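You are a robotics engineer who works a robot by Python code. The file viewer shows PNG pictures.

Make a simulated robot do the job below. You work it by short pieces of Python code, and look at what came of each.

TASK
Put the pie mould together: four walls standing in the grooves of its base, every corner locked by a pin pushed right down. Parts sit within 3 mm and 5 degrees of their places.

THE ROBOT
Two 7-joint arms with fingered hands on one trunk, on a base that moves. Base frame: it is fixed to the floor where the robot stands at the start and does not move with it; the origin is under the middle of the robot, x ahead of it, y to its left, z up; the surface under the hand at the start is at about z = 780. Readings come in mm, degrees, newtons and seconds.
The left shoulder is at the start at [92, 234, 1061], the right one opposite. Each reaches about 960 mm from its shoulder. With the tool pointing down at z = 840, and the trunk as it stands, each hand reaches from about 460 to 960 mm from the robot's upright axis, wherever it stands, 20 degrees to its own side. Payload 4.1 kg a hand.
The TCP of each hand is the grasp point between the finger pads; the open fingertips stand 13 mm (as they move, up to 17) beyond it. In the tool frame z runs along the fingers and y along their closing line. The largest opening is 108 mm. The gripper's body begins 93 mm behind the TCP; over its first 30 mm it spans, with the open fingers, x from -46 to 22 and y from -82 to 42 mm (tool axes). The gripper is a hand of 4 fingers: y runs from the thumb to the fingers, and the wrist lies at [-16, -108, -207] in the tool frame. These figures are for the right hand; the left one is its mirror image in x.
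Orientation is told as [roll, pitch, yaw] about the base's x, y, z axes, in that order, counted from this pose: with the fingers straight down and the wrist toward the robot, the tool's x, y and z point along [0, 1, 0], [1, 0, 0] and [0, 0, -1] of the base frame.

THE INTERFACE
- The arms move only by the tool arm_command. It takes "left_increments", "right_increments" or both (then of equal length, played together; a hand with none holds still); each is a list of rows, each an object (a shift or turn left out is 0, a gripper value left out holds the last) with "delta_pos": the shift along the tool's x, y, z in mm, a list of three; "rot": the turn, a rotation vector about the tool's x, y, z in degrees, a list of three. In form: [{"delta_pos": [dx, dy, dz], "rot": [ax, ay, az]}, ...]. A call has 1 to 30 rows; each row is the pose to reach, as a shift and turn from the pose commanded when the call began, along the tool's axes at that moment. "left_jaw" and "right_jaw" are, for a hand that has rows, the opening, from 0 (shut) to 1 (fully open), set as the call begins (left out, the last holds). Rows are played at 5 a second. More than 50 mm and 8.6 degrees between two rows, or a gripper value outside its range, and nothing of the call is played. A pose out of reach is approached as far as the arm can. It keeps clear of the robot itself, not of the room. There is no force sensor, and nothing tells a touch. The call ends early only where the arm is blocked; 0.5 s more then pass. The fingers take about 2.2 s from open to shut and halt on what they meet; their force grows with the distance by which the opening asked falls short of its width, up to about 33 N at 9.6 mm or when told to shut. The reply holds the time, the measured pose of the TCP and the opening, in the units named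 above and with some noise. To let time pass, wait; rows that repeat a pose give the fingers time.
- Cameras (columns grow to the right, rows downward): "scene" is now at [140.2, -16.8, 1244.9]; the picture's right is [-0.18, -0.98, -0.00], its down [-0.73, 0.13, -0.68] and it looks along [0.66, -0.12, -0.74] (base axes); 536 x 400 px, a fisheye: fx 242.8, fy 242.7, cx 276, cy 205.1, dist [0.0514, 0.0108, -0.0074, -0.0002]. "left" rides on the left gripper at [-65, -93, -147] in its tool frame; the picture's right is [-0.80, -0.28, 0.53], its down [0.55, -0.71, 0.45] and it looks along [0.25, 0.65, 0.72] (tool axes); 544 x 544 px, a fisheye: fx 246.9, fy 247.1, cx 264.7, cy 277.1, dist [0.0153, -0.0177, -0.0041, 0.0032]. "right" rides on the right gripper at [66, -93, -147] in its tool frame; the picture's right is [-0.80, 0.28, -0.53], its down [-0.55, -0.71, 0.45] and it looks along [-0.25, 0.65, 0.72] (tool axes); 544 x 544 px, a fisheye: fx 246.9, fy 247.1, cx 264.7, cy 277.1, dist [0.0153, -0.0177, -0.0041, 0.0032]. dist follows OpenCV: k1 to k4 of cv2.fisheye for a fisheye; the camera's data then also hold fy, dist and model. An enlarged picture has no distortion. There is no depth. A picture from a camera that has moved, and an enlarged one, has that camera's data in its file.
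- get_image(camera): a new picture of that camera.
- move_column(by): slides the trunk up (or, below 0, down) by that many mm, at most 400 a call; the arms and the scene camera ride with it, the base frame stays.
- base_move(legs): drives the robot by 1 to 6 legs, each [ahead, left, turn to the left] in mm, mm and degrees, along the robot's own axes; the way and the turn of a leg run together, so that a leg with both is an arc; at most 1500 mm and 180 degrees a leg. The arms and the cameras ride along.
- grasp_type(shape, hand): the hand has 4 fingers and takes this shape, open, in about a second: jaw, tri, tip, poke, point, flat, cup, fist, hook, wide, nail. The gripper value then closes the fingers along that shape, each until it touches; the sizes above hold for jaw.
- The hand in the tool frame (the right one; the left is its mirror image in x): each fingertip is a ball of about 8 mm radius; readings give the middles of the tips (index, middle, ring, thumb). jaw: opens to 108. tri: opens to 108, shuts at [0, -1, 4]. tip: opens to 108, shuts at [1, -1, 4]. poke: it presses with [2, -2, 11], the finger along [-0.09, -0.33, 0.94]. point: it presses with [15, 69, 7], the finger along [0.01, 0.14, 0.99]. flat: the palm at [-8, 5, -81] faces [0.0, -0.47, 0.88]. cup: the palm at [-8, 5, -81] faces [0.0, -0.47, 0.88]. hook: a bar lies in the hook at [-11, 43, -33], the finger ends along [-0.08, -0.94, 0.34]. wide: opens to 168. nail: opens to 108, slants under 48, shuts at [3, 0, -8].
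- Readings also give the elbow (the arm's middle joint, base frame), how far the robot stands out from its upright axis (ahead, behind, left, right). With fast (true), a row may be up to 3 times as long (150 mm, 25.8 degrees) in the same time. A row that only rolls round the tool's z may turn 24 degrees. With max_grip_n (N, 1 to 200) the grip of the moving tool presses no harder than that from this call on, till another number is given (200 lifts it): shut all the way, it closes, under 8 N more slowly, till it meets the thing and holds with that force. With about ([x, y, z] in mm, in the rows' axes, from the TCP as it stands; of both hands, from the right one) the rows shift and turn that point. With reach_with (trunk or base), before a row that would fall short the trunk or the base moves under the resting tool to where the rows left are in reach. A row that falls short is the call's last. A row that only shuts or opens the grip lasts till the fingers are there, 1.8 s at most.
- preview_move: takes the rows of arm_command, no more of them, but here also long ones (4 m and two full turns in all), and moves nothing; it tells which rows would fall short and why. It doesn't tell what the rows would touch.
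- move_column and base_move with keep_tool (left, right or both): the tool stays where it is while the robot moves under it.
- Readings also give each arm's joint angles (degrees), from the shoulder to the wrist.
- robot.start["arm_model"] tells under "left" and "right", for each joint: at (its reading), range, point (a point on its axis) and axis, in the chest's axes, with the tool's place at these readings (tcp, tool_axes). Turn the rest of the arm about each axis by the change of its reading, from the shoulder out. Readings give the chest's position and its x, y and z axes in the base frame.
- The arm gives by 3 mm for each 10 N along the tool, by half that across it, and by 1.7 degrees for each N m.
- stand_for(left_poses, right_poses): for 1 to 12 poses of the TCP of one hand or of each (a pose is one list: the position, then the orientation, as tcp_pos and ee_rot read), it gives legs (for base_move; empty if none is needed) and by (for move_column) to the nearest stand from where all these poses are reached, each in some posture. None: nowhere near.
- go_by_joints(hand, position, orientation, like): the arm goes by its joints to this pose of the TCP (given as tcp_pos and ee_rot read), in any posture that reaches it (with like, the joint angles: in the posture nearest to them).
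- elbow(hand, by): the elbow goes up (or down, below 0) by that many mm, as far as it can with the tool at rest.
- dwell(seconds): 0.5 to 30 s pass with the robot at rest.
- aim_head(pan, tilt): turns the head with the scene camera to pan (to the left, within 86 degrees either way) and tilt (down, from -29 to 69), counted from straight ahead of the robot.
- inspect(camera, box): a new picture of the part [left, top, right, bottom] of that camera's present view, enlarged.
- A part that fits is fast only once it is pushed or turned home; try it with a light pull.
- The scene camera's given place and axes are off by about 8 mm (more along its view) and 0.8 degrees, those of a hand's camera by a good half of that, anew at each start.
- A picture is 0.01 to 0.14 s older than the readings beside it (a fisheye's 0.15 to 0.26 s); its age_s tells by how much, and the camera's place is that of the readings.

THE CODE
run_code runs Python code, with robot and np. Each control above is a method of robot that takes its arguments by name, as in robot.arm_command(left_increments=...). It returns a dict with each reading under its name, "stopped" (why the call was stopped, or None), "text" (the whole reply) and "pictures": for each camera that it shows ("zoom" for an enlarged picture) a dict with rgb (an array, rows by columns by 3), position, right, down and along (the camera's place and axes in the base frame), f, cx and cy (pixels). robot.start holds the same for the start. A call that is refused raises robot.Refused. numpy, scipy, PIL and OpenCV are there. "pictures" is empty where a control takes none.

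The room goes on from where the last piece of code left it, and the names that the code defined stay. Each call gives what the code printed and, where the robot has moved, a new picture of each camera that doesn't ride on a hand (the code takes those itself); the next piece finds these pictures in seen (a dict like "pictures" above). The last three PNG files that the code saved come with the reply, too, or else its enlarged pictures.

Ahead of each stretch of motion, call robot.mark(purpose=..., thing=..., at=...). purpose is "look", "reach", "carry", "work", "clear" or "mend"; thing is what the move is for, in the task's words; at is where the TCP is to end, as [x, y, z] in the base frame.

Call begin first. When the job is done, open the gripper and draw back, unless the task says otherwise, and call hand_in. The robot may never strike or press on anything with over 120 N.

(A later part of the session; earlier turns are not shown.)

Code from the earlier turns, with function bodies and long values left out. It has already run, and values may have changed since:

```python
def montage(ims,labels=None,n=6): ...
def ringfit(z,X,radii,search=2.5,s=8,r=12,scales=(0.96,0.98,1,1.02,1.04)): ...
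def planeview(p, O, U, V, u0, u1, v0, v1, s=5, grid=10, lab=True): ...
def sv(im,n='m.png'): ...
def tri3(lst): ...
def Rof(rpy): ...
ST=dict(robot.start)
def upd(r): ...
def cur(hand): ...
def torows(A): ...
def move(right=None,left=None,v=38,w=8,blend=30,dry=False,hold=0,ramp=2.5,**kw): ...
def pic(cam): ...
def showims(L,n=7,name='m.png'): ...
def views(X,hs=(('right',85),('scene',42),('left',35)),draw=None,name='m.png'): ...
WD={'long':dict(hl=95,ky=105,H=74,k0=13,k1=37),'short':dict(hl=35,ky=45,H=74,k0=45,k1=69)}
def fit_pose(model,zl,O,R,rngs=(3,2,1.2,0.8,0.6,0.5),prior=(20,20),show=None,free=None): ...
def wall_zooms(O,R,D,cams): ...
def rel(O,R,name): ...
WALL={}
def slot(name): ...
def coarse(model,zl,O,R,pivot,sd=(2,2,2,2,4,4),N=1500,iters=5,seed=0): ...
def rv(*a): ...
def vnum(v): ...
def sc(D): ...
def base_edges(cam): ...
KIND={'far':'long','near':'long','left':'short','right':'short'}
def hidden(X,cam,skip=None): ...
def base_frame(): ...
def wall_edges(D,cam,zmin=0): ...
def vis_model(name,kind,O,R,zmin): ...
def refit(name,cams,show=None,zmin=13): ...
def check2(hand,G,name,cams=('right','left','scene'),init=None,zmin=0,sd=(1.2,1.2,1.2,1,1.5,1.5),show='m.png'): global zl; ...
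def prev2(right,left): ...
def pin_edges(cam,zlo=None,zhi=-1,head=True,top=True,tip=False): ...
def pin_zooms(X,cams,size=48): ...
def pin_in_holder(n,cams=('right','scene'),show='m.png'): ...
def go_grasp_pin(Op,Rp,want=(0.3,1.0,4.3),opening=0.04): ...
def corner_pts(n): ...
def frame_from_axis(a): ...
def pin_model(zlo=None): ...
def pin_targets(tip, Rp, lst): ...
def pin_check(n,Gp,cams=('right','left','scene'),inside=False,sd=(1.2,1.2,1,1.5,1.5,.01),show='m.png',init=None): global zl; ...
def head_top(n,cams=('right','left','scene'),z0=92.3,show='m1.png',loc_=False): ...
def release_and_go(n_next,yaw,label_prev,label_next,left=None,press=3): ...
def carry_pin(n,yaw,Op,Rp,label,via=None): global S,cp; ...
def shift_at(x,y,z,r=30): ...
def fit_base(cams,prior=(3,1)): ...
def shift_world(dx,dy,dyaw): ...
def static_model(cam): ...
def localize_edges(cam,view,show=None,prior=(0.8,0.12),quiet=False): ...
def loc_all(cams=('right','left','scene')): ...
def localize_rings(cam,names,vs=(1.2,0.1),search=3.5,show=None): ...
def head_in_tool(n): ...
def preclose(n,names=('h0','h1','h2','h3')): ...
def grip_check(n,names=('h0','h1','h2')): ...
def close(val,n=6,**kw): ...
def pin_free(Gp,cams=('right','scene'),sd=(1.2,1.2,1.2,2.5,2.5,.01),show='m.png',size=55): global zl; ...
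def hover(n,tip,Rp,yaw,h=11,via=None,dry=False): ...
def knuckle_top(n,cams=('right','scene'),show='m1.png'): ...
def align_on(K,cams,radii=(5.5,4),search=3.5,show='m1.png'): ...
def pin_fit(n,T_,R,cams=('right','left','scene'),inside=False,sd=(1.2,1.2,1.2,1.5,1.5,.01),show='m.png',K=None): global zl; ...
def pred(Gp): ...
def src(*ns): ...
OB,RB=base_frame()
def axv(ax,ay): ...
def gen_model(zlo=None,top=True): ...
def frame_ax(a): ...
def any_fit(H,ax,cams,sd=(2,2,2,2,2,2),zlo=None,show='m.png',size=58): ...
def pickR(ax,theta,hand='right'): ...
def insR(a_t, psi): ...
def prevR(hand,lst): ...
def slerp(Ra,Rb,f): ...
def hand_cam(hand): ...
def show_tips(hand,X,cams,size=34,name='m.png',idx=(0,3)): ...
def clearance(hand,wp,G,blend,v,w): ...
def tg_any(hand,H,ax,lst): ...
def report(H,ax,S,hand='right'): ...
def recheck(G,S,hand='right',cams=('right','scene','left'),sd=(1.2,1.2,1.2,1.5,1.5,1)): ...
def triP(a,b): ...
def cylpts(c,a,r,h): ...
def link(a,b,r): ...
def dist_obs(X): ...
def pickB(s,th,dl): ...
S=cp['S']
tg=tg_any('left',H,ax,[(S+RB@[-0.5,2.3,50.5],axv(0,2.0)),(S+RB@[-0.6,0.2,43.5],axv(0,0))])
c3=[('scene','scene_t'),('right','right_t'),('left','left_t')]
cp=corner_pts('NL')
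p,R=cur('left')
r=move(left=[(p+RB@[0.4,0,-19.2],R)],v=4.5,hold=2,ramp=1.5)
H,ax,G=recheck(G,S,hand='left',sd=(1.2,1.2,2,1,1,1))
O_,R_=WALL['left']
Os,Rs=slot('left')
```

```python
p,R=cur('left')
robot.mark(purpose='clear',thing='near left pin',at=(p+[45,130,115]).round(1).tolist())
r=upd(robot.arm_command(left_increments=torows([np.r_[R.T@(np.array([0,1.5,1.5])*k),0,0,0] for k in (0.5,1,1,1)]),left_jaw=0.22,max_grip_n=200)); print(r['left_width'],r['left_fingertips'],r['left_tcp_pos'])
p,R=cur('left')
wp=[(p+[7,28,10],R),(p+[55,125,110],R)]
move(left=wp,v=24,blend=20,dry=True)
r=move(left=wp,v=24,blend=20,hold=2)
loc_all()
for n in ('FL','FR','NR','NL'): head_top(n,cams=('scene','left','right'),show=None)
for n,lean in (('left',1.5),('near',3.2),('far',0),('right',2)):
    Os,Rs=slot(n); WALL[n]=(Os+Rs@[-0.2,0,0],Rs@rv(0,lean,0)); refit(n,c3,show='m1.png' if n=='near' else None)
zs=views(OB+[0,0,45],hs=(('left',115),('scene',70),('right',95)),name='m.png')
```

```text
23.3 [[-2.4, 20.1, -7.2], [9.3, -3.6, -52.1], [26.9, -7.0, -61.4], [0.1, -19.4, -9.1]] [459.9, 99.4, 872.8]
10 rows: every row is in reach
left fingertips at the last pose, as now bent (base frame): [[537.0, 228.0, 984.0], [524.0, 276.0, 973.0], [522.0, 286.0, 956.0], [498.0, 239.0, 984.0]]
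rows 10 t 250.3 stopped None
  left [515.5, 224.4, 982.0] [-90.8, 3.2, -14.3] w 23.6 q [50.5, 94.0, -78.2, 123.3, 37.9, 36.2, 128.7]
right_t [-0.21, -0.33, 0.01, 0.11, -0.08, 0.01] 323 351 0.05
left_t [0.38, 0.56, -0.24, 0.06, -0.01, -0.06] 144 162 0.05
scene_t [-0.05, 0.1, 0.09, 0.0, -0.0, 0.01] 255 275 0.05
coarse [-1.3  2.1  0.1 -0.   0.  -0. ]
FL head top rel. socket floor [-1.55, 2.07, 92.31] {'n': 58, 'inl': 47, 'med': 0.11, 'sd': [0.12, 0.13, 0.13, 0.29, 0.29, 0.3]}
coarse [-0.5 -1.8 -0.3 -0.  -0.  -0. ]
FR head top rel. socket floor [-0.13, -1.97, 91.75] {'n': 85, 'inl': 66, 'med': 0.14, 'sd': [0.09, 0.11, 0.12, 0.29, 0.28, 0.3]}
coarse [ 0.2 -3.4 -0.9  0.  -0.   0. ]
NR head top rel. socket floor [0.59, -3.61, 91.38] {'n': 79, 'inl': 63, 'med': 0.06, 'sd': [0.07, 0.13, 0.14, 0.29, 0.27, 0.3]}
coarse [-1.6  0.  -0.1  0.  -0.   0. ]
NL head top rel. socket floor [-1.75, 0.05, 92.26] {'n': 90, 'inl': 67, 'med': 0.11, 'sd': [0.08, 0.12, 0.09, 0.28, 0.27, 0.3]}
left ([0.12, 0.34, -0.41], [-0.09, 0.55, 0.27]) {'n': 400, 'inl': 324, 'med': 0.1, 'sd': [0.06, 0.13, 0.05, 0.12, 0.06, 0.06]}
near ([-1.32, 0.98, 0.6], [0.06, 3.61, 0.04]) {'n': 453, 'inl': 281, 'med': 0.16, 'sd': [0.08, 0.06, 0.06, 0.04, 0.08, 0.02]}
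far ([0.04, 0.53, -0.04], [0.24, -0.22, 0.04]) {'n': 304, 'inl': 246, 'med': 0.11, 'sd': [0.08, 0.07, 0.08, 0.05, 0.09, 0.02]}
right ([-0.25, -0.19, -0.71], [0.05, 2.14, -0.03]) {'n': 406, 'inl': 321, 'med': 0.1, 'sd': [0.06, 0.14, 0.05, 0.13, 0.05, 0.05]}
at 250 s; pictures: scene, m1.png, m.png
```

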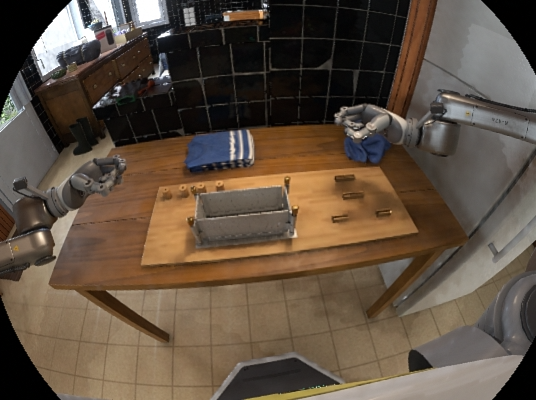

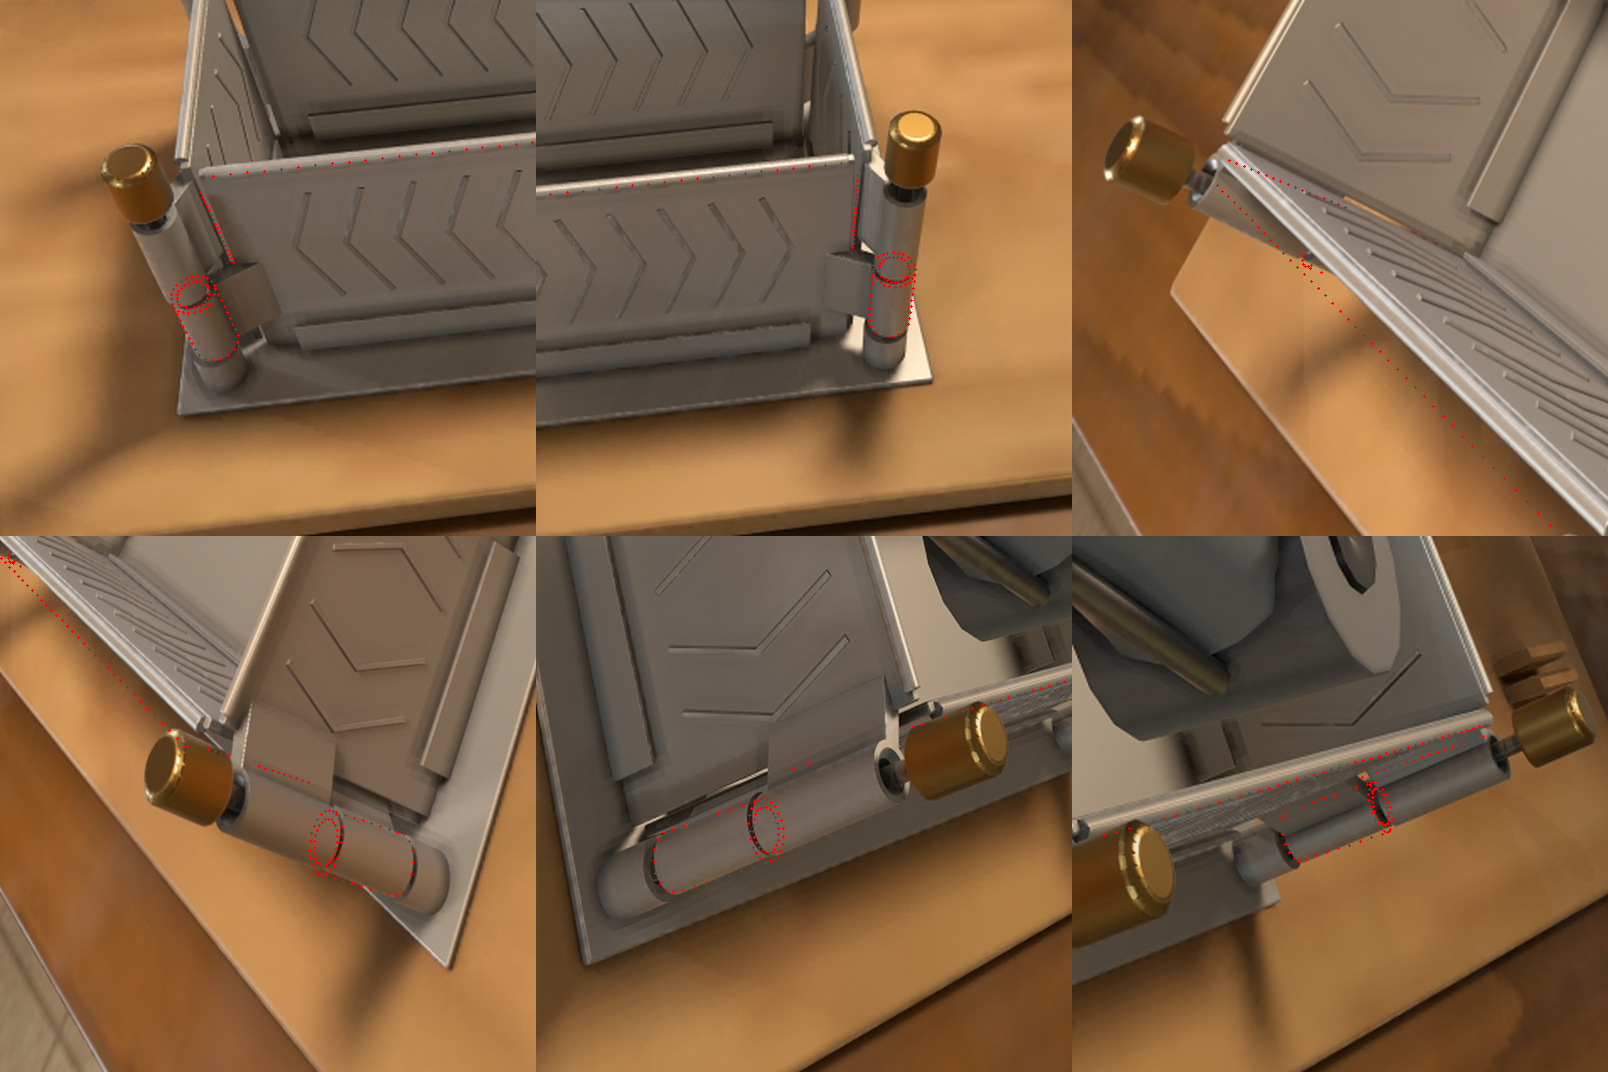

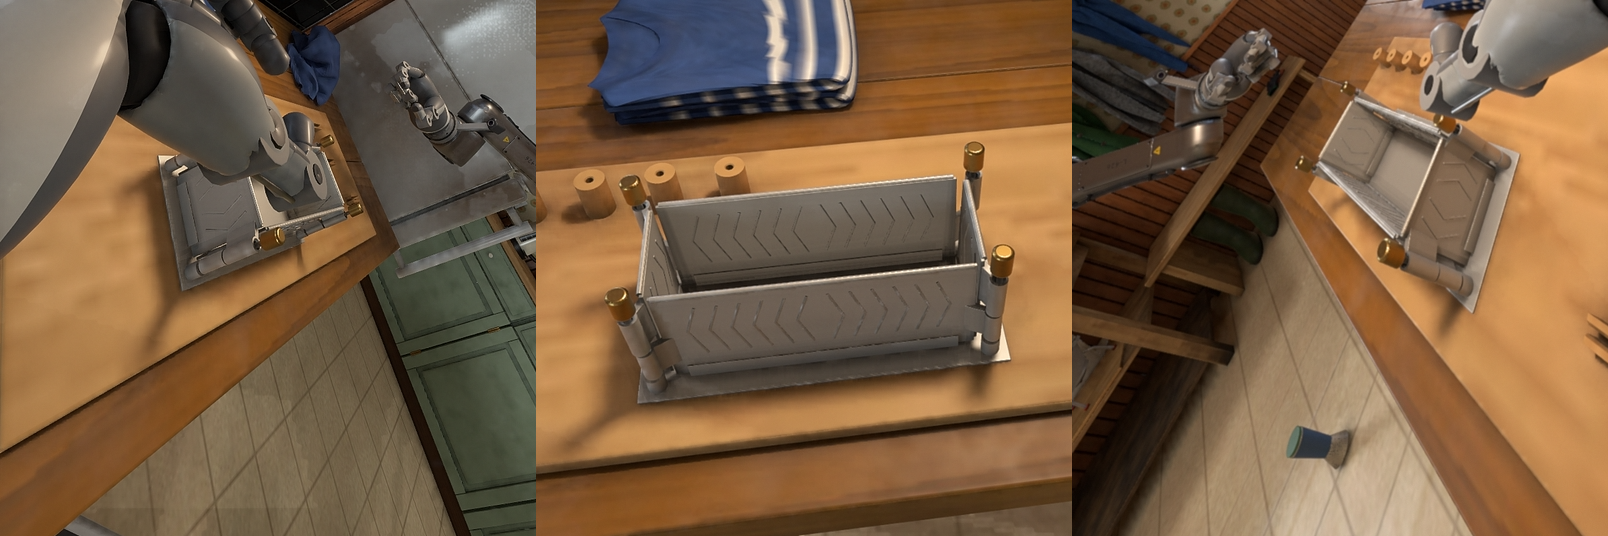

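```python
def best_refit(n,leans,cams=c3):
    Os,Rs=slot(n); kind=KIND[n]; out=[]
    zl_=wall_zooms(Os,Rs,WD[kind],cams)
    for lean in leans:
        O,R=Os+Rs@[-0.1,0.3,-0.2],Rs@rv(0,lean,0)
        O,R,info=fit_pose(vis_model(n,kind,O,R,13),zl_,O,R,rngs=(1.0,.8,.6,.5),prior=(0.7,1))
        out.append((info['inl'],lean,rel(O,R,n),info['n'],O,R))
    for o in out: print(n,o[:4])
    b=max(out,key=lambda o:o[0]); WALL[n]=(b[4],b[5])
best_refit('near',(0,1,2,3))
def head_ring(n,cams=('scene','right','left'),guess=(0,0),show=None):
    S=corner_pts(n)['S']; X=S+RB@[guess[0],guess[1],92.1]; obs=[];ims=[]
    for cam in cams:
        z=pin_zooms(X,(cam,),14)[0]; Y,sc_,im=ringfit(z,X,(4.9,),search=2,scales=(0.97,1,1.03)); obs.append((z,Y)); ims.append((im,cam)); print(cam,(RB.T@(Y-S)).round(2).tolist(),end=' ')
    Kk,e=tri3(obs); print(n,'tri',(RB.T@(Kk-S)).round(2).tolist(),e); return ims
ims=head_ring('NR',guess=(0.5,-3))+head_ring('NL',guess=(-1.7,0))
showims(ims,3,'m1.png')
im0=robot.start['pictures']['scene']['rgb']; sv(np.hstack([im0,pic('scene')['rgb']]),'m.png')
```

```text
near (454, 0, ([0.08, 0.7, -0.03], [-0.09, -0.17, 0.04]), 566)
near (312, 1, ([-0.55, -0.09, -0.46], [-0.15, 1.09, 0.06]), 474)
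near (306, 2, ([-0.69, 0.78, 0.09], [0.29, 2.2, -0.02]), 485)
near (256, 3, ([0.07, 0.42, -0.07], [-0.37, 2.48, -0.03]), 424)
scene [0.3, -4.33, 92.1] right [0.72, -4.02, 92.1] left [-0.66, -0.88, 92.1] NR tri [0.15, -3.94, 91.67] [0.6, 0.6, 0.9]
scene [-2.1, -0.06, 92.1] right [-1.8, -0.41, 92.1] left [-1.17, 0.63, 92.1] NL tri [-1.58, 0.12, 91.79] [0.2, 0.3, 0.4]
at 250 s; pictures: m1.png, m.png
```

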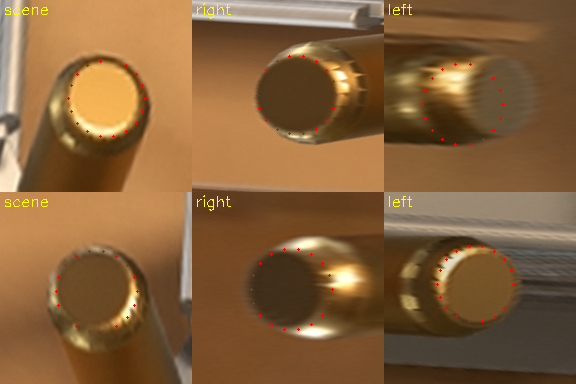

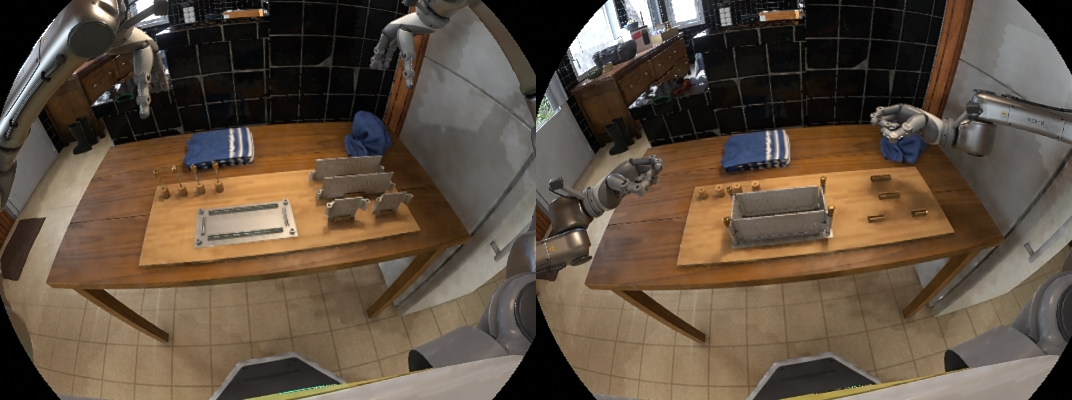

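```python
cpF=corner_pts('FR'); SF=cpF['S']; KN=SF+RB@[0,0.45,25]   # middle of the far wall's right knuckle
Rpo=Rof([50,0,-12]); u=RB[:,1]
ball_t=np.array([2.5,0.5,3.5])
def poke_pose(gap): return KN-u*(5.5+8+gap)-Rpo@ball_t
robot.mark(purpose='mend',thing='far wall, to bring the right wall and its pins upright',at=poke_pose(-1).round(1).tolist())
wp=[(poke_pose(35)+[0,0,22],Rpo),(poke_pose(9),Rpo)]
print(prevR('right',wp+[(poke_pose(-2),Rpo)]).split('\n')[0])
r=upd(robot.grasp_type(shape='poke',hand='right')); print(r['right_width'],r['right_fingertips'])
tipsT=np.array(r['right_fingertips']); print([(poke_pose(0)+Rpo@t).round(0).tolist() for t in tipsT],KN)
z=pin_zooms(cur('right')[0]+cur('right')[1]@[0,-5,-55],('scene',),95)[0]; P,Rh=hand_cam('right')
sv(planeview(z,P+Rh@[8,0,0],Rh[:,1],-Rh[:,2],-90,80,-25,130,s=5))
```

```text
every row is in reach
0.0 [[1.7, 3.5, 3.8], [-10.8, -4.2, -47.6], [-27.1, -8.4, -54.3], [5.7, -2.0, -42.1]]
[[542.0, -125.0, 819.0], [524.0, -170.0, 842.0], [517.0, -184.0, 834.0], [530.0, -156.0, 851.0]] [ 539.8 -110.7  819.7]
at 252 s; pictures: scene, m.png
```

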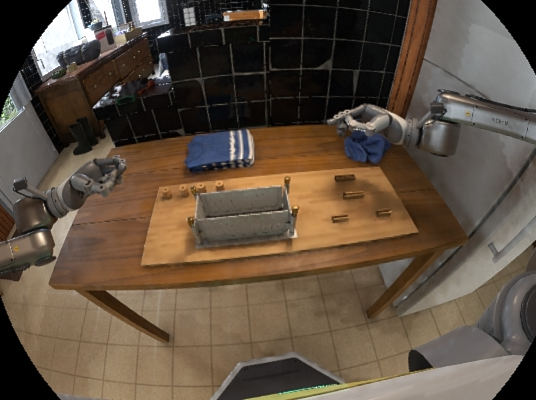

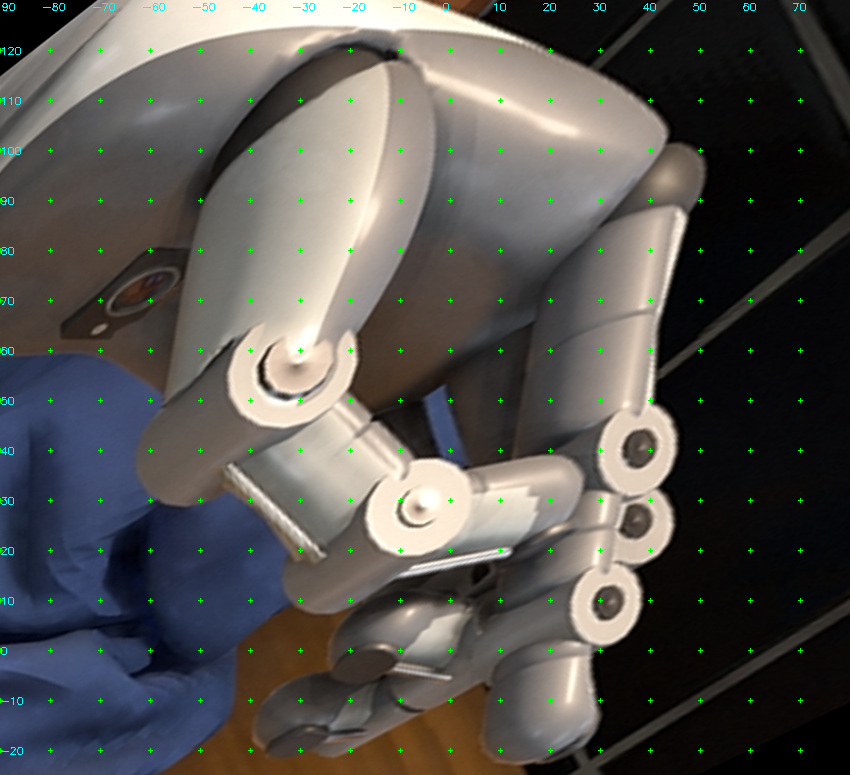

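```python
ball_t=np.array([1.7,3.5,3.8])
wp=[(poke_pose(36)+[0,0,16],Rpo),(poke_pose(6),Rpo)]
r=move(right=wp,v=20,w=5,blend=22,ramp=4,hold=3); print(r['right_fingertips'])
loc_all()
P,Rh=hand_cam('right'); B=P+Rh@np.array(ST['right_fingertips'][0]); print('ball rel knuckle',RB.T@(B-KN))
show_tips('right',(B+KN)/2,('right','scene'),30,idx=(0,))
for n in ('FR','NR'): head_top(n,cams=('scene','right'),show=None)
```

```text
rows 15 t 255.7 stopped None
  right [532.5, -133.2, 822.8] [50.2, 0.2, -12.1] w 0.0 q [61.5, 78.1, -71.3, 132.4, -152.3, 37.2, -49.2]
[[2.5, 0.2, 3.7], [-10.7, -4.5, -50.9], [-26.2, -8.5, -58.7], [6.4, -2.6, -44.6]]
right_t [-0.27, 0.25, 0.44, 0.04, -0.13, -0.02] 334 392 0.09
left_t [-0.97, 0.96, -0.46, -0.03, -0.12, -0.02] 145 172 0.05
scene_t [-0.07, -0.02, 0.2, 0.01, 0.0, 0.0] 255 282 0.05
ball rel knuckle [ -4.8 -19.3   2.5]
coarse [ 0.2 -1.7 -0.7 -0.  -0.   0. ]
FR head top rel. socket floor [0.11, -1.9, 91.67] {'n': 62, 'inl': 54, 'med': 0.11, 'sd': [0.16, 0.09, 0.17, 0.28, 0.29, 0.3]}
coarse [ 0.4 -3.5 -1.4 -0.   0.  -0. ]
NR head top rel. socket floor [0.9, -3.44, 91.15] {'n': 64, 'inl': 45, 'med': 0.14, 'sd': [0.11, 0.1, 0.19, 0.29, 0.29, 0.3]}
at 256 s; pictures: scene, m.png
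```

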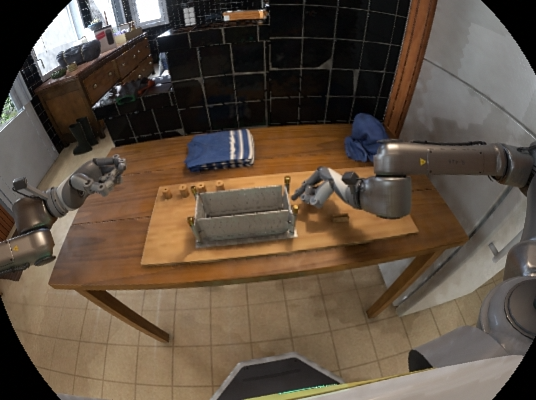

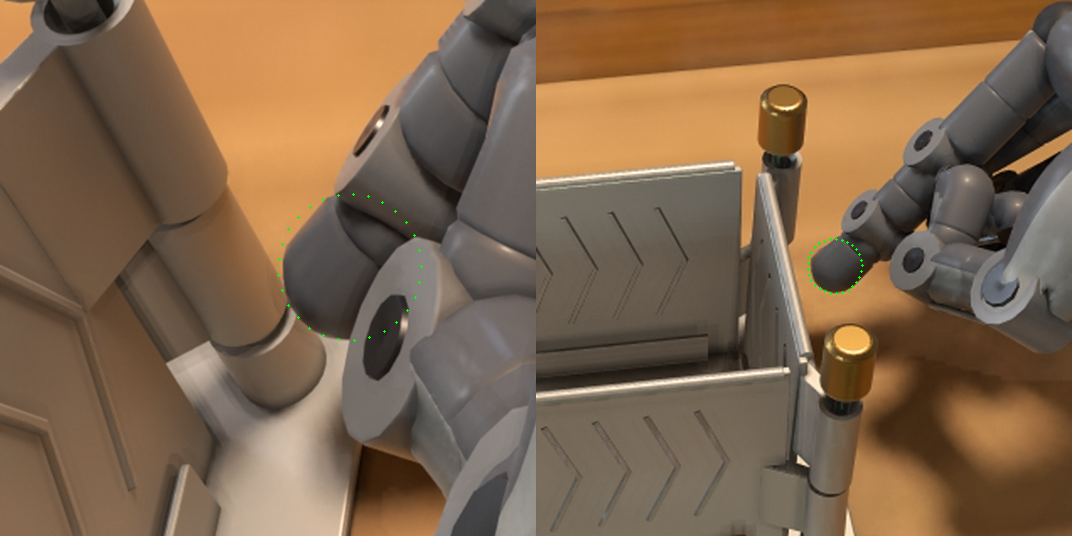

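```python
p,R=cur('right')
r=move(right=[(p+RB@[4.6,2.5,-2.5],R),(p+RB@[4.6,5.0,-2.5],R)],v=3,blend=2,ramp=1.5,hold=2); print(r['right_fingertips'])
def status(show=True):
    loc_all(('right','scene'))
    P,Rh=hand_cam('right'); B=P+Rh@np.array(ST['right_fingertips'][0]); print('ball rel knuckle',RB.T@(B-KN))
    if show: show_tips('right',(B+KN)/2,('right','scene'),24,idx=(0,))
    return [head_top(n,cams=('scene','right'),show=None) for n in ('FR','NR')]
status()
```

```text
rows 5 t 257.2 stopped None
  right [539.3, -128.6, 821.0] [50.2, 0.2, -12.1] w 0.0 q [61.5, 76.8, -71.3, 131.6, -152.4, 37.7, -49.4]
[[2.5, 0.2, 3.7], [-10.7, -4.5, -50.9], [-26.2, -8.5, -58.7], [6.4, -2.6, -44.6]]
right_t [0.67, 0.26, 0.77, 0.02, -0.1, 0.03] 330 405 0.09
scene_t [-0.08, 0.08, 0.16, 0.01, -0.0, 0.01] 252 283 0.05
ball rel knuckle [ -0. -14.   0.]
coarse [ 0.2 -1.8 -0.4  0.  -0.   0. ]
FR head top rel. socket floor [-0.02, -2.0, 92.52] {'n': 63, 'inl': 48, 'med': 0.1, 'sd': [0.16, 0.09, 0.17, 0.29, 0.29, 0.3]}
coarse [ 0.6 -3.5 -1.5  0.  -0.   0. ]
NR head top rel. socket floor [0.87, -3.65, 91.54] {'n': 64, 'inl': 48, 'med': 0.15, 'sd': [0.11, 0.11, 0.16, 0.29, 0.29, 0.3]}
at 257 s; pictures: scene, m.png
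```

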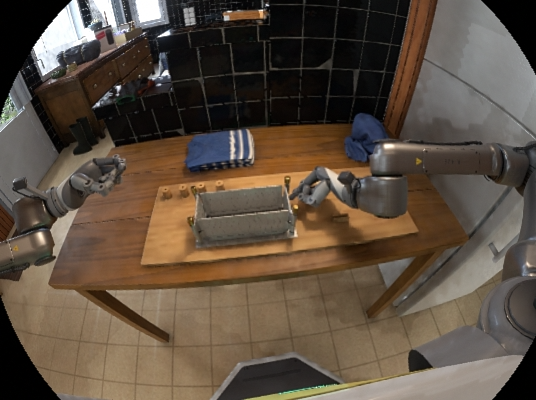

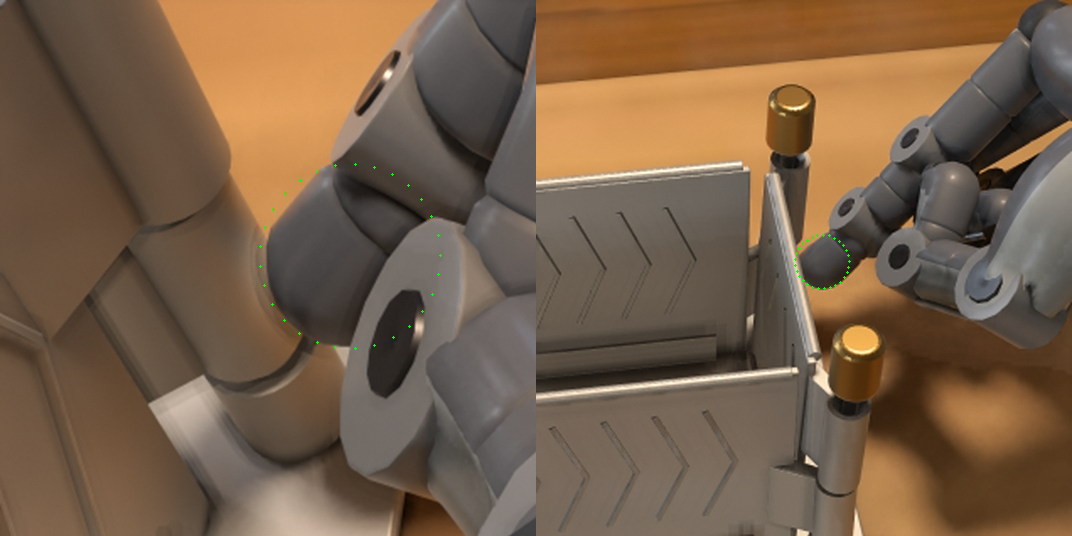

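```python
p,R=cur('right')
r=move(right=[(p+RB@[0,2.0,0],R)],v=1,ramp=1,hold=3); print(r['right_fingertips'])
status()
```

```text
rows 4 t 258.8 stopped None
  right [539.0, -126.8, 819.3] [50.2, 0.2, -12.1] w 0.0 q [61.4, 76.5, -71.2, 131.6, -152.6, 38.1, -49.3]
[[3.0, -1.4, 2.1], [-10.7, -4.5, -50.9], [-26.2, -8.5, -58.7], [6.3, -3.3, -44.1]]
right_t [1.06, 0.97, -0.79, -0.05, -0.12, -0.08] 271 341 0.1
scene_t [-0.11, -0.04, 0.27, 0.01, -0.0, 0.0] 261 288 0.05
ball rel knuckle [ -1.7 -12.9   0.5]
coarse [ 0.2 -1.  -0.9  0.  -0.   0. ]
FR head top rel. socket floor [0.16, -1.22, 91.8] {'n': 61, 'inl': 52, 'med': 0.1, 'sd': [0.16, 0.09, 0.18, 0.28, 0.29, 0.3]}
coarse [ 0.7 -3.  -0.7  0.  -0.   0. ]
NR head top rel. socket floor [0.99, -2.7, 91.65] {'n': 60, 'inl': 43, 'med': 0.14, 'sd': [0.1, 0.11, 0.2, 0.29, 0.29, 0.3]}
at 259 s; pictures: scene, m.png
```

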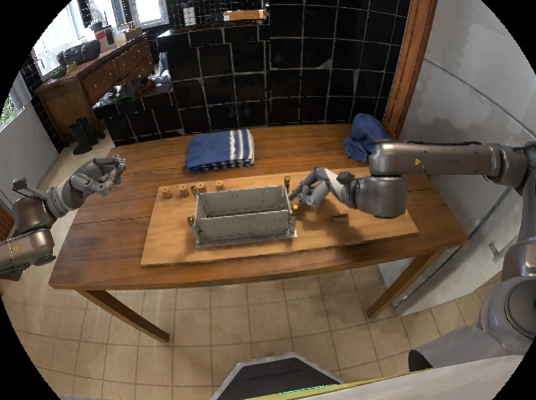

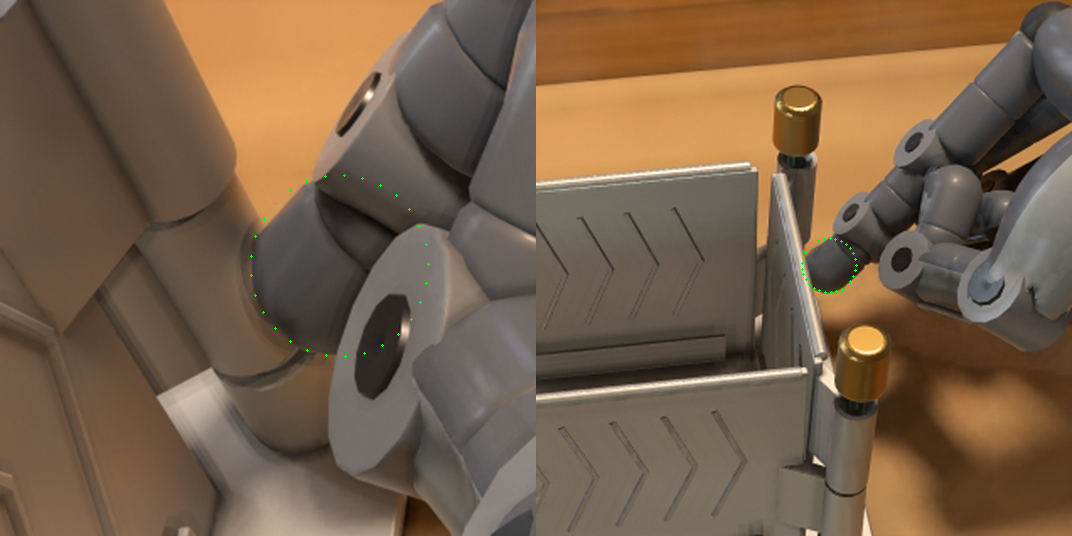

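```python
p,R=cur('right')
r=move(right=[(p+RB@[0,0.8,0],R)],v=0.5,ramp=1,hold=2); print(r['right_fingertips'])
status(False)
for n in ('FL','NL'): head_top(n,cams=('scene','left','right'),show=None)
```

```text
rows 3 t 260.3 stopped None
  right [538.8, -126.4, 819.6] [50.2, 0.2, -12.1] w 0.0 q [61.5, 76.4, -71.2, 131.6, -152.5, 38.2, -49.3]
[[1.8, 0.0, 3.0], [-10.7, -4.5, -50.9], [-26.2, -8.5, -58.7], [6.1, -3.2, -44.2]]
right_t [0.93, 1.03, -0.87, -0.06, -0.12, -0.09] 266 335 0.1
scene_t [-0.07, 0.0, 0.15, 0.0, 0.0, -0.0] 266 286 0.05
ball rel knuckle [ -0.6 -12.6  -0.6]
coarse [ 1.   0.3 -0.3  0.   0.   0. ]
FR head top rel. socket floor [0.77, 0.21, 92.36] {'n': 62, 'inl': 54, 'med': 0.09, 'sd': [0.16, 0.08, 0.17, 0.28, 0.29, 0.3]}
coarse [ 1.  -1.4  0.   0.   0.   0. ]
NR head top rel. socket floor [1.27, -1.12, 91.74] {'n': 64, 'inl': 51, 'med': 0.1, 'sd': [0.1, 0.09, 0.17, 0.28, 0.29, 0.3]}
coarse [-0.2  3.2  0.2 -0.   0.   0. ]
FL head top rel. socket floor [-0.28, 3.31, 92.33] {'n': 62, 'inl': 52, 'med': 0.1, 'sd': [0.13, 0.14, 0.11, 0.29, 0.28, 0.3]}
coarse [-0.6  0.6  0.2  0.  -0.   0. ]
NL head top rel. socket floor [-0.67, 0.48, 92.26] {'n': 94, 'inl': 65, 'med': 0.17, 'sd': [0.09, 0.12, 0.09, 0.29, 0.27, 0.3]}
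at 261 s; pictures: scene, 2758_zoom.png, 2760_zoom.png, 2762_zoom.png
```

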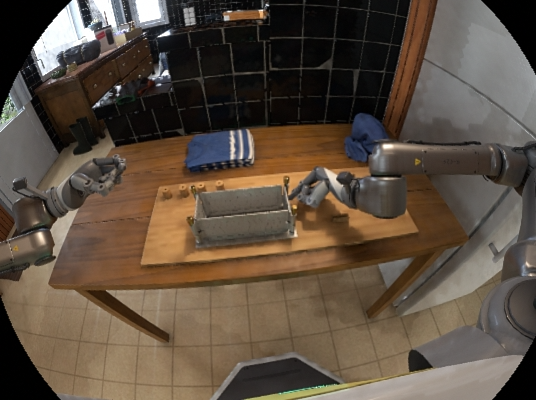

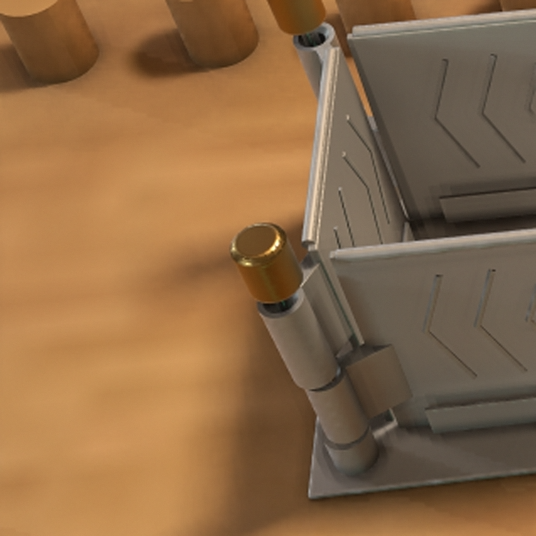

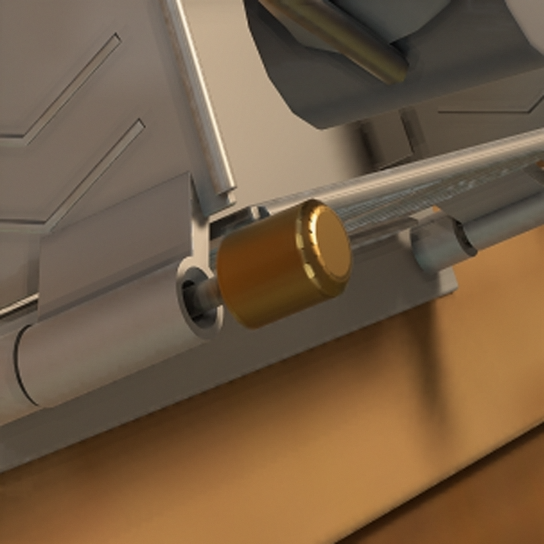

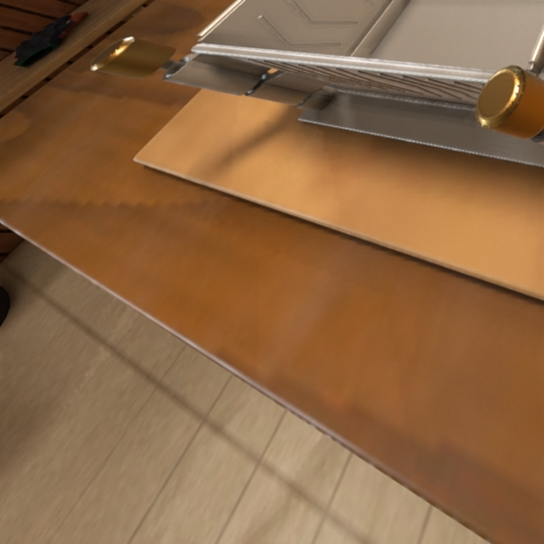

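```python
p,R=cur('right')
tgt=p+[20,-125,150]
robot.mark(purpose='clear',thing='pie mould',at=tgt.round(1).tolist())
wp=[(p+RB@[0,-24,10],R),(tgt,R)]
move(right=wp,v=24,blend=16,dry=True)
r=move(right=wp,v=24,blend=16,hold=1)
r=upd(robot.grasp_type(shape='jaw',hand='right')); print(r['right_width'])
r=upd(robot.arm_command(left_increments=torows([np.zeros(6)]),left_jaw=1.0)); print(r['left_width'],r['right_width'])
loc_all()
HT={n:head_top(n,cams=('scene','left','right'),show=None) for n in ('FL','FR','NR','NL')}
for n in ('left','near','far','right'): best_refit(n,(0,1.2))
zs=views(OB+[0,0,45],hs=(('left',115),('scene',70),('right',95)),name='m.png')
```

```text
11 rows: every row is in reach
right fingertips at the last pose, as now bent (base frame): [[558.0, -247.0, 970.0], [544.0, -295.0, 995.0], [537.0, -311.0, 987.0], [548.0, -280.0, 1002.0]]
rows 11 t 263.1 stopped None
  right [557.2, -250.4, 969.9] [50.1, 0.2, -12.1] w 0.0 q [83.4, 101.1, -90.5, 119.3, -77.8, 15.3, -118.6]
103.5
101.0 104.9
right_t [0.22, 0.03, 0.4, 0.1, -0.06, -0.11] 276 314 0.1
left_t [-0.73, 0.71, -0.46, -0.09, -0.12, 0.03] 95 121 0.05
scene_t [-0.1, 0.02, 0.22, 0.0, -0.0, 0.0] 262 289 0.05
coarse [-0.8  3.  -0.2  0.   0.   0. ]
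FL head top rel. socket floor [-0.83, 3.08, 92.04] {'n': 61, 'inl': 38, 'med': 0.14, 'sd': [0.12, 0.13, 0.16, 0.29, 0.29, 0.3]}
coarse [ 0.2  0.1  0.1  0.   0.  -0. ]
FR head top rel. socket floor [0.17, 0.29, 92.28] {'n': 92, 'inl': 68, 'med': 0.11, 'sd': [0.08, 0.13, 0.09, 0.29, 0.28, 0.3]}
coarse [ 0.9 -0.6 -0.   0.   0.   0. ]
NR head top rel. socket floor [0.88, -0.13, 92.1] {'n': 92, 'inl': 74, 'med': 0.11, 'sd': [0.08, 0.1, 0.12, 0.28, 0.28, 0.3]}
coarse [-0.8  0.6 -0.7 -0.   0.   0. ]
NL head top rel. socket floor [-0.77, 0.24, 92.05] {'n': 75, 'inl': 54, 'med': 0.14, 'sd': [0.1, 0.12, 0.12, 0.29, 0.28, 0.3]}
left (215, 0, ([-0.43, 0.08, 0.07], [-0.22, 0.33, 0.08]), 352)
left (318, 1.2, ([0.0, 0.34, -0.52], [-0.02, 1.3, 0.25]), 393)
near (344, 0, ([-0.11, 0.63, -0.21], [-0.17, -0.06, 0.09]), 481)
near (273, 1.2, ([-1.13, 0.3, -0.56], [-0.1, 1.83, 0.11]), 419)
far (190, 0, ([0.32, 1.07, -0.31], [0.16, -0.25, 0.12]), 258)
far (196, 1.2, ([-0.42, -0.18, 0.38], [0.19, 1.13, -0.01]), 247)
right (271, 0, ([-0.27, 0.06, -0.63], [0.13, 0.27, 0.07]), 381)
right (228, 1.2, ([-0.06, -0.38, -0.32], [-0.06, 0.72, -0.85]), 364)
at 285 s; pictures: scene, m.png
```

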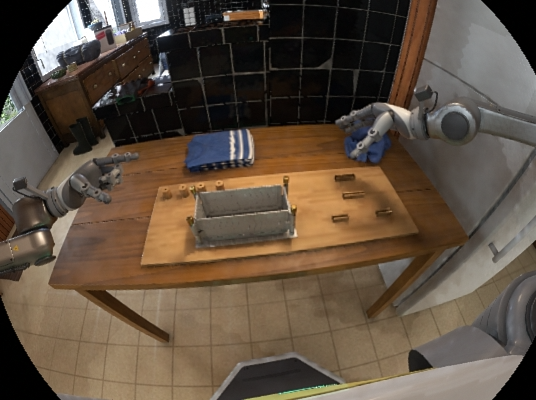

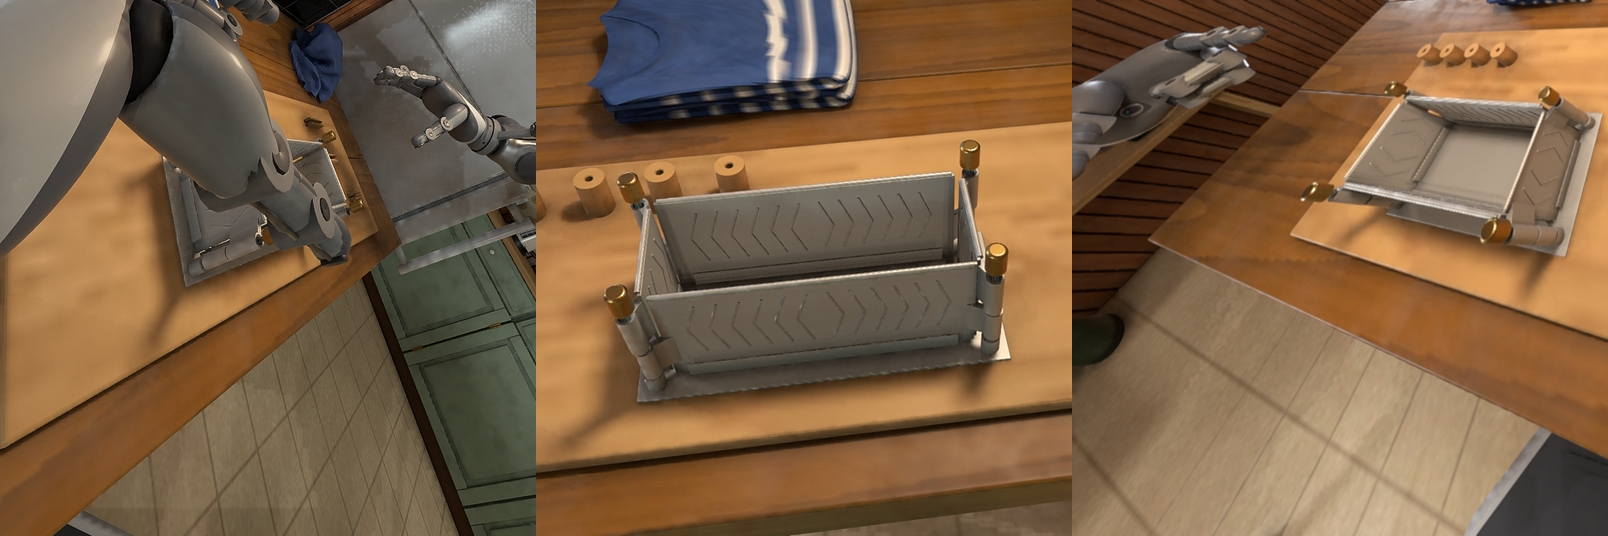

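```python
loc_all(('scene','right'))
ims=[]
for n in ('FL','FR','NL','NR'):
    S_=corner_pts(n)['S']
    for z in pin_zooms(S_+[0,0,48],('scene',),58): ims.append(z['rgb'][:536,:536])
for n in ('FR','NR'):
    for z in pin_zooms(corner_pts(n)['S']+[0,0,48],('right',),58): ims.append(z['rgb'][:536,:536])
sv(montage(ims,n=3),'m.png')
t=head_top('FL',cams=('scene','right'),show=None); print('FL tilt deg',np.degrees(np.arctan(np.hypot(t[0],t[1])/92)))
print(ST['left_tcp_pos'],ST['left_width'],ST['right_tcp_pos'],ST['right_width'])
```

```text
scene_t [-0.1, 0.02, 0.22, 0.0, -0.0, 0.0] 261 284 0.05
right_t [0.45, 0.13, 0.53, 0.09, -0.07, -0.07] 288 312 0.05
coarse [-0.7  2.9  0.1  0.   0.   0. ]
FL head top rel. socket floor [-0.74, 3.18, 91.86] {'n': 61, 'inl': 40, 'med': 0.13, 'sd': [0.12, 0.14, 0.15, 0.29, 0.29, 0.3]}
FL tilt deg 2.0311754001752935
[515.3, 226.1, 981.1] 101.0 [557.1, -251.1, 970.0] 104.9
at 290 s; pictures: m.png
```

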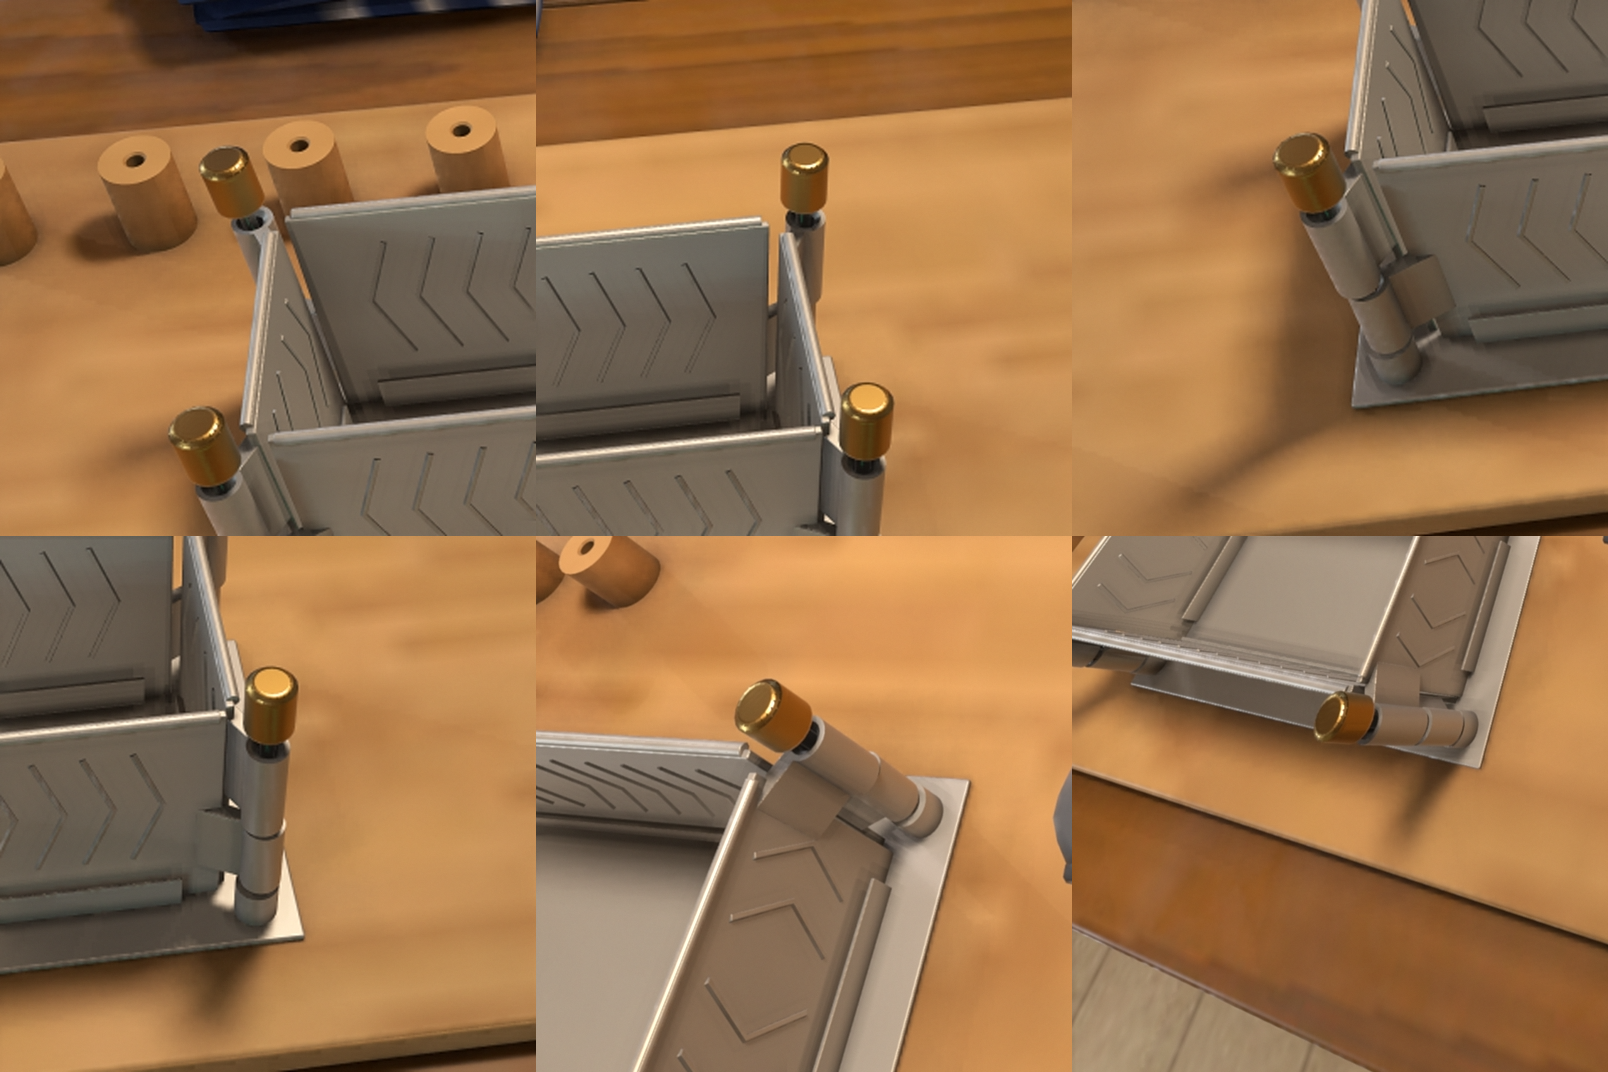

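Request:
hand_in()

```text
Handed in.
```

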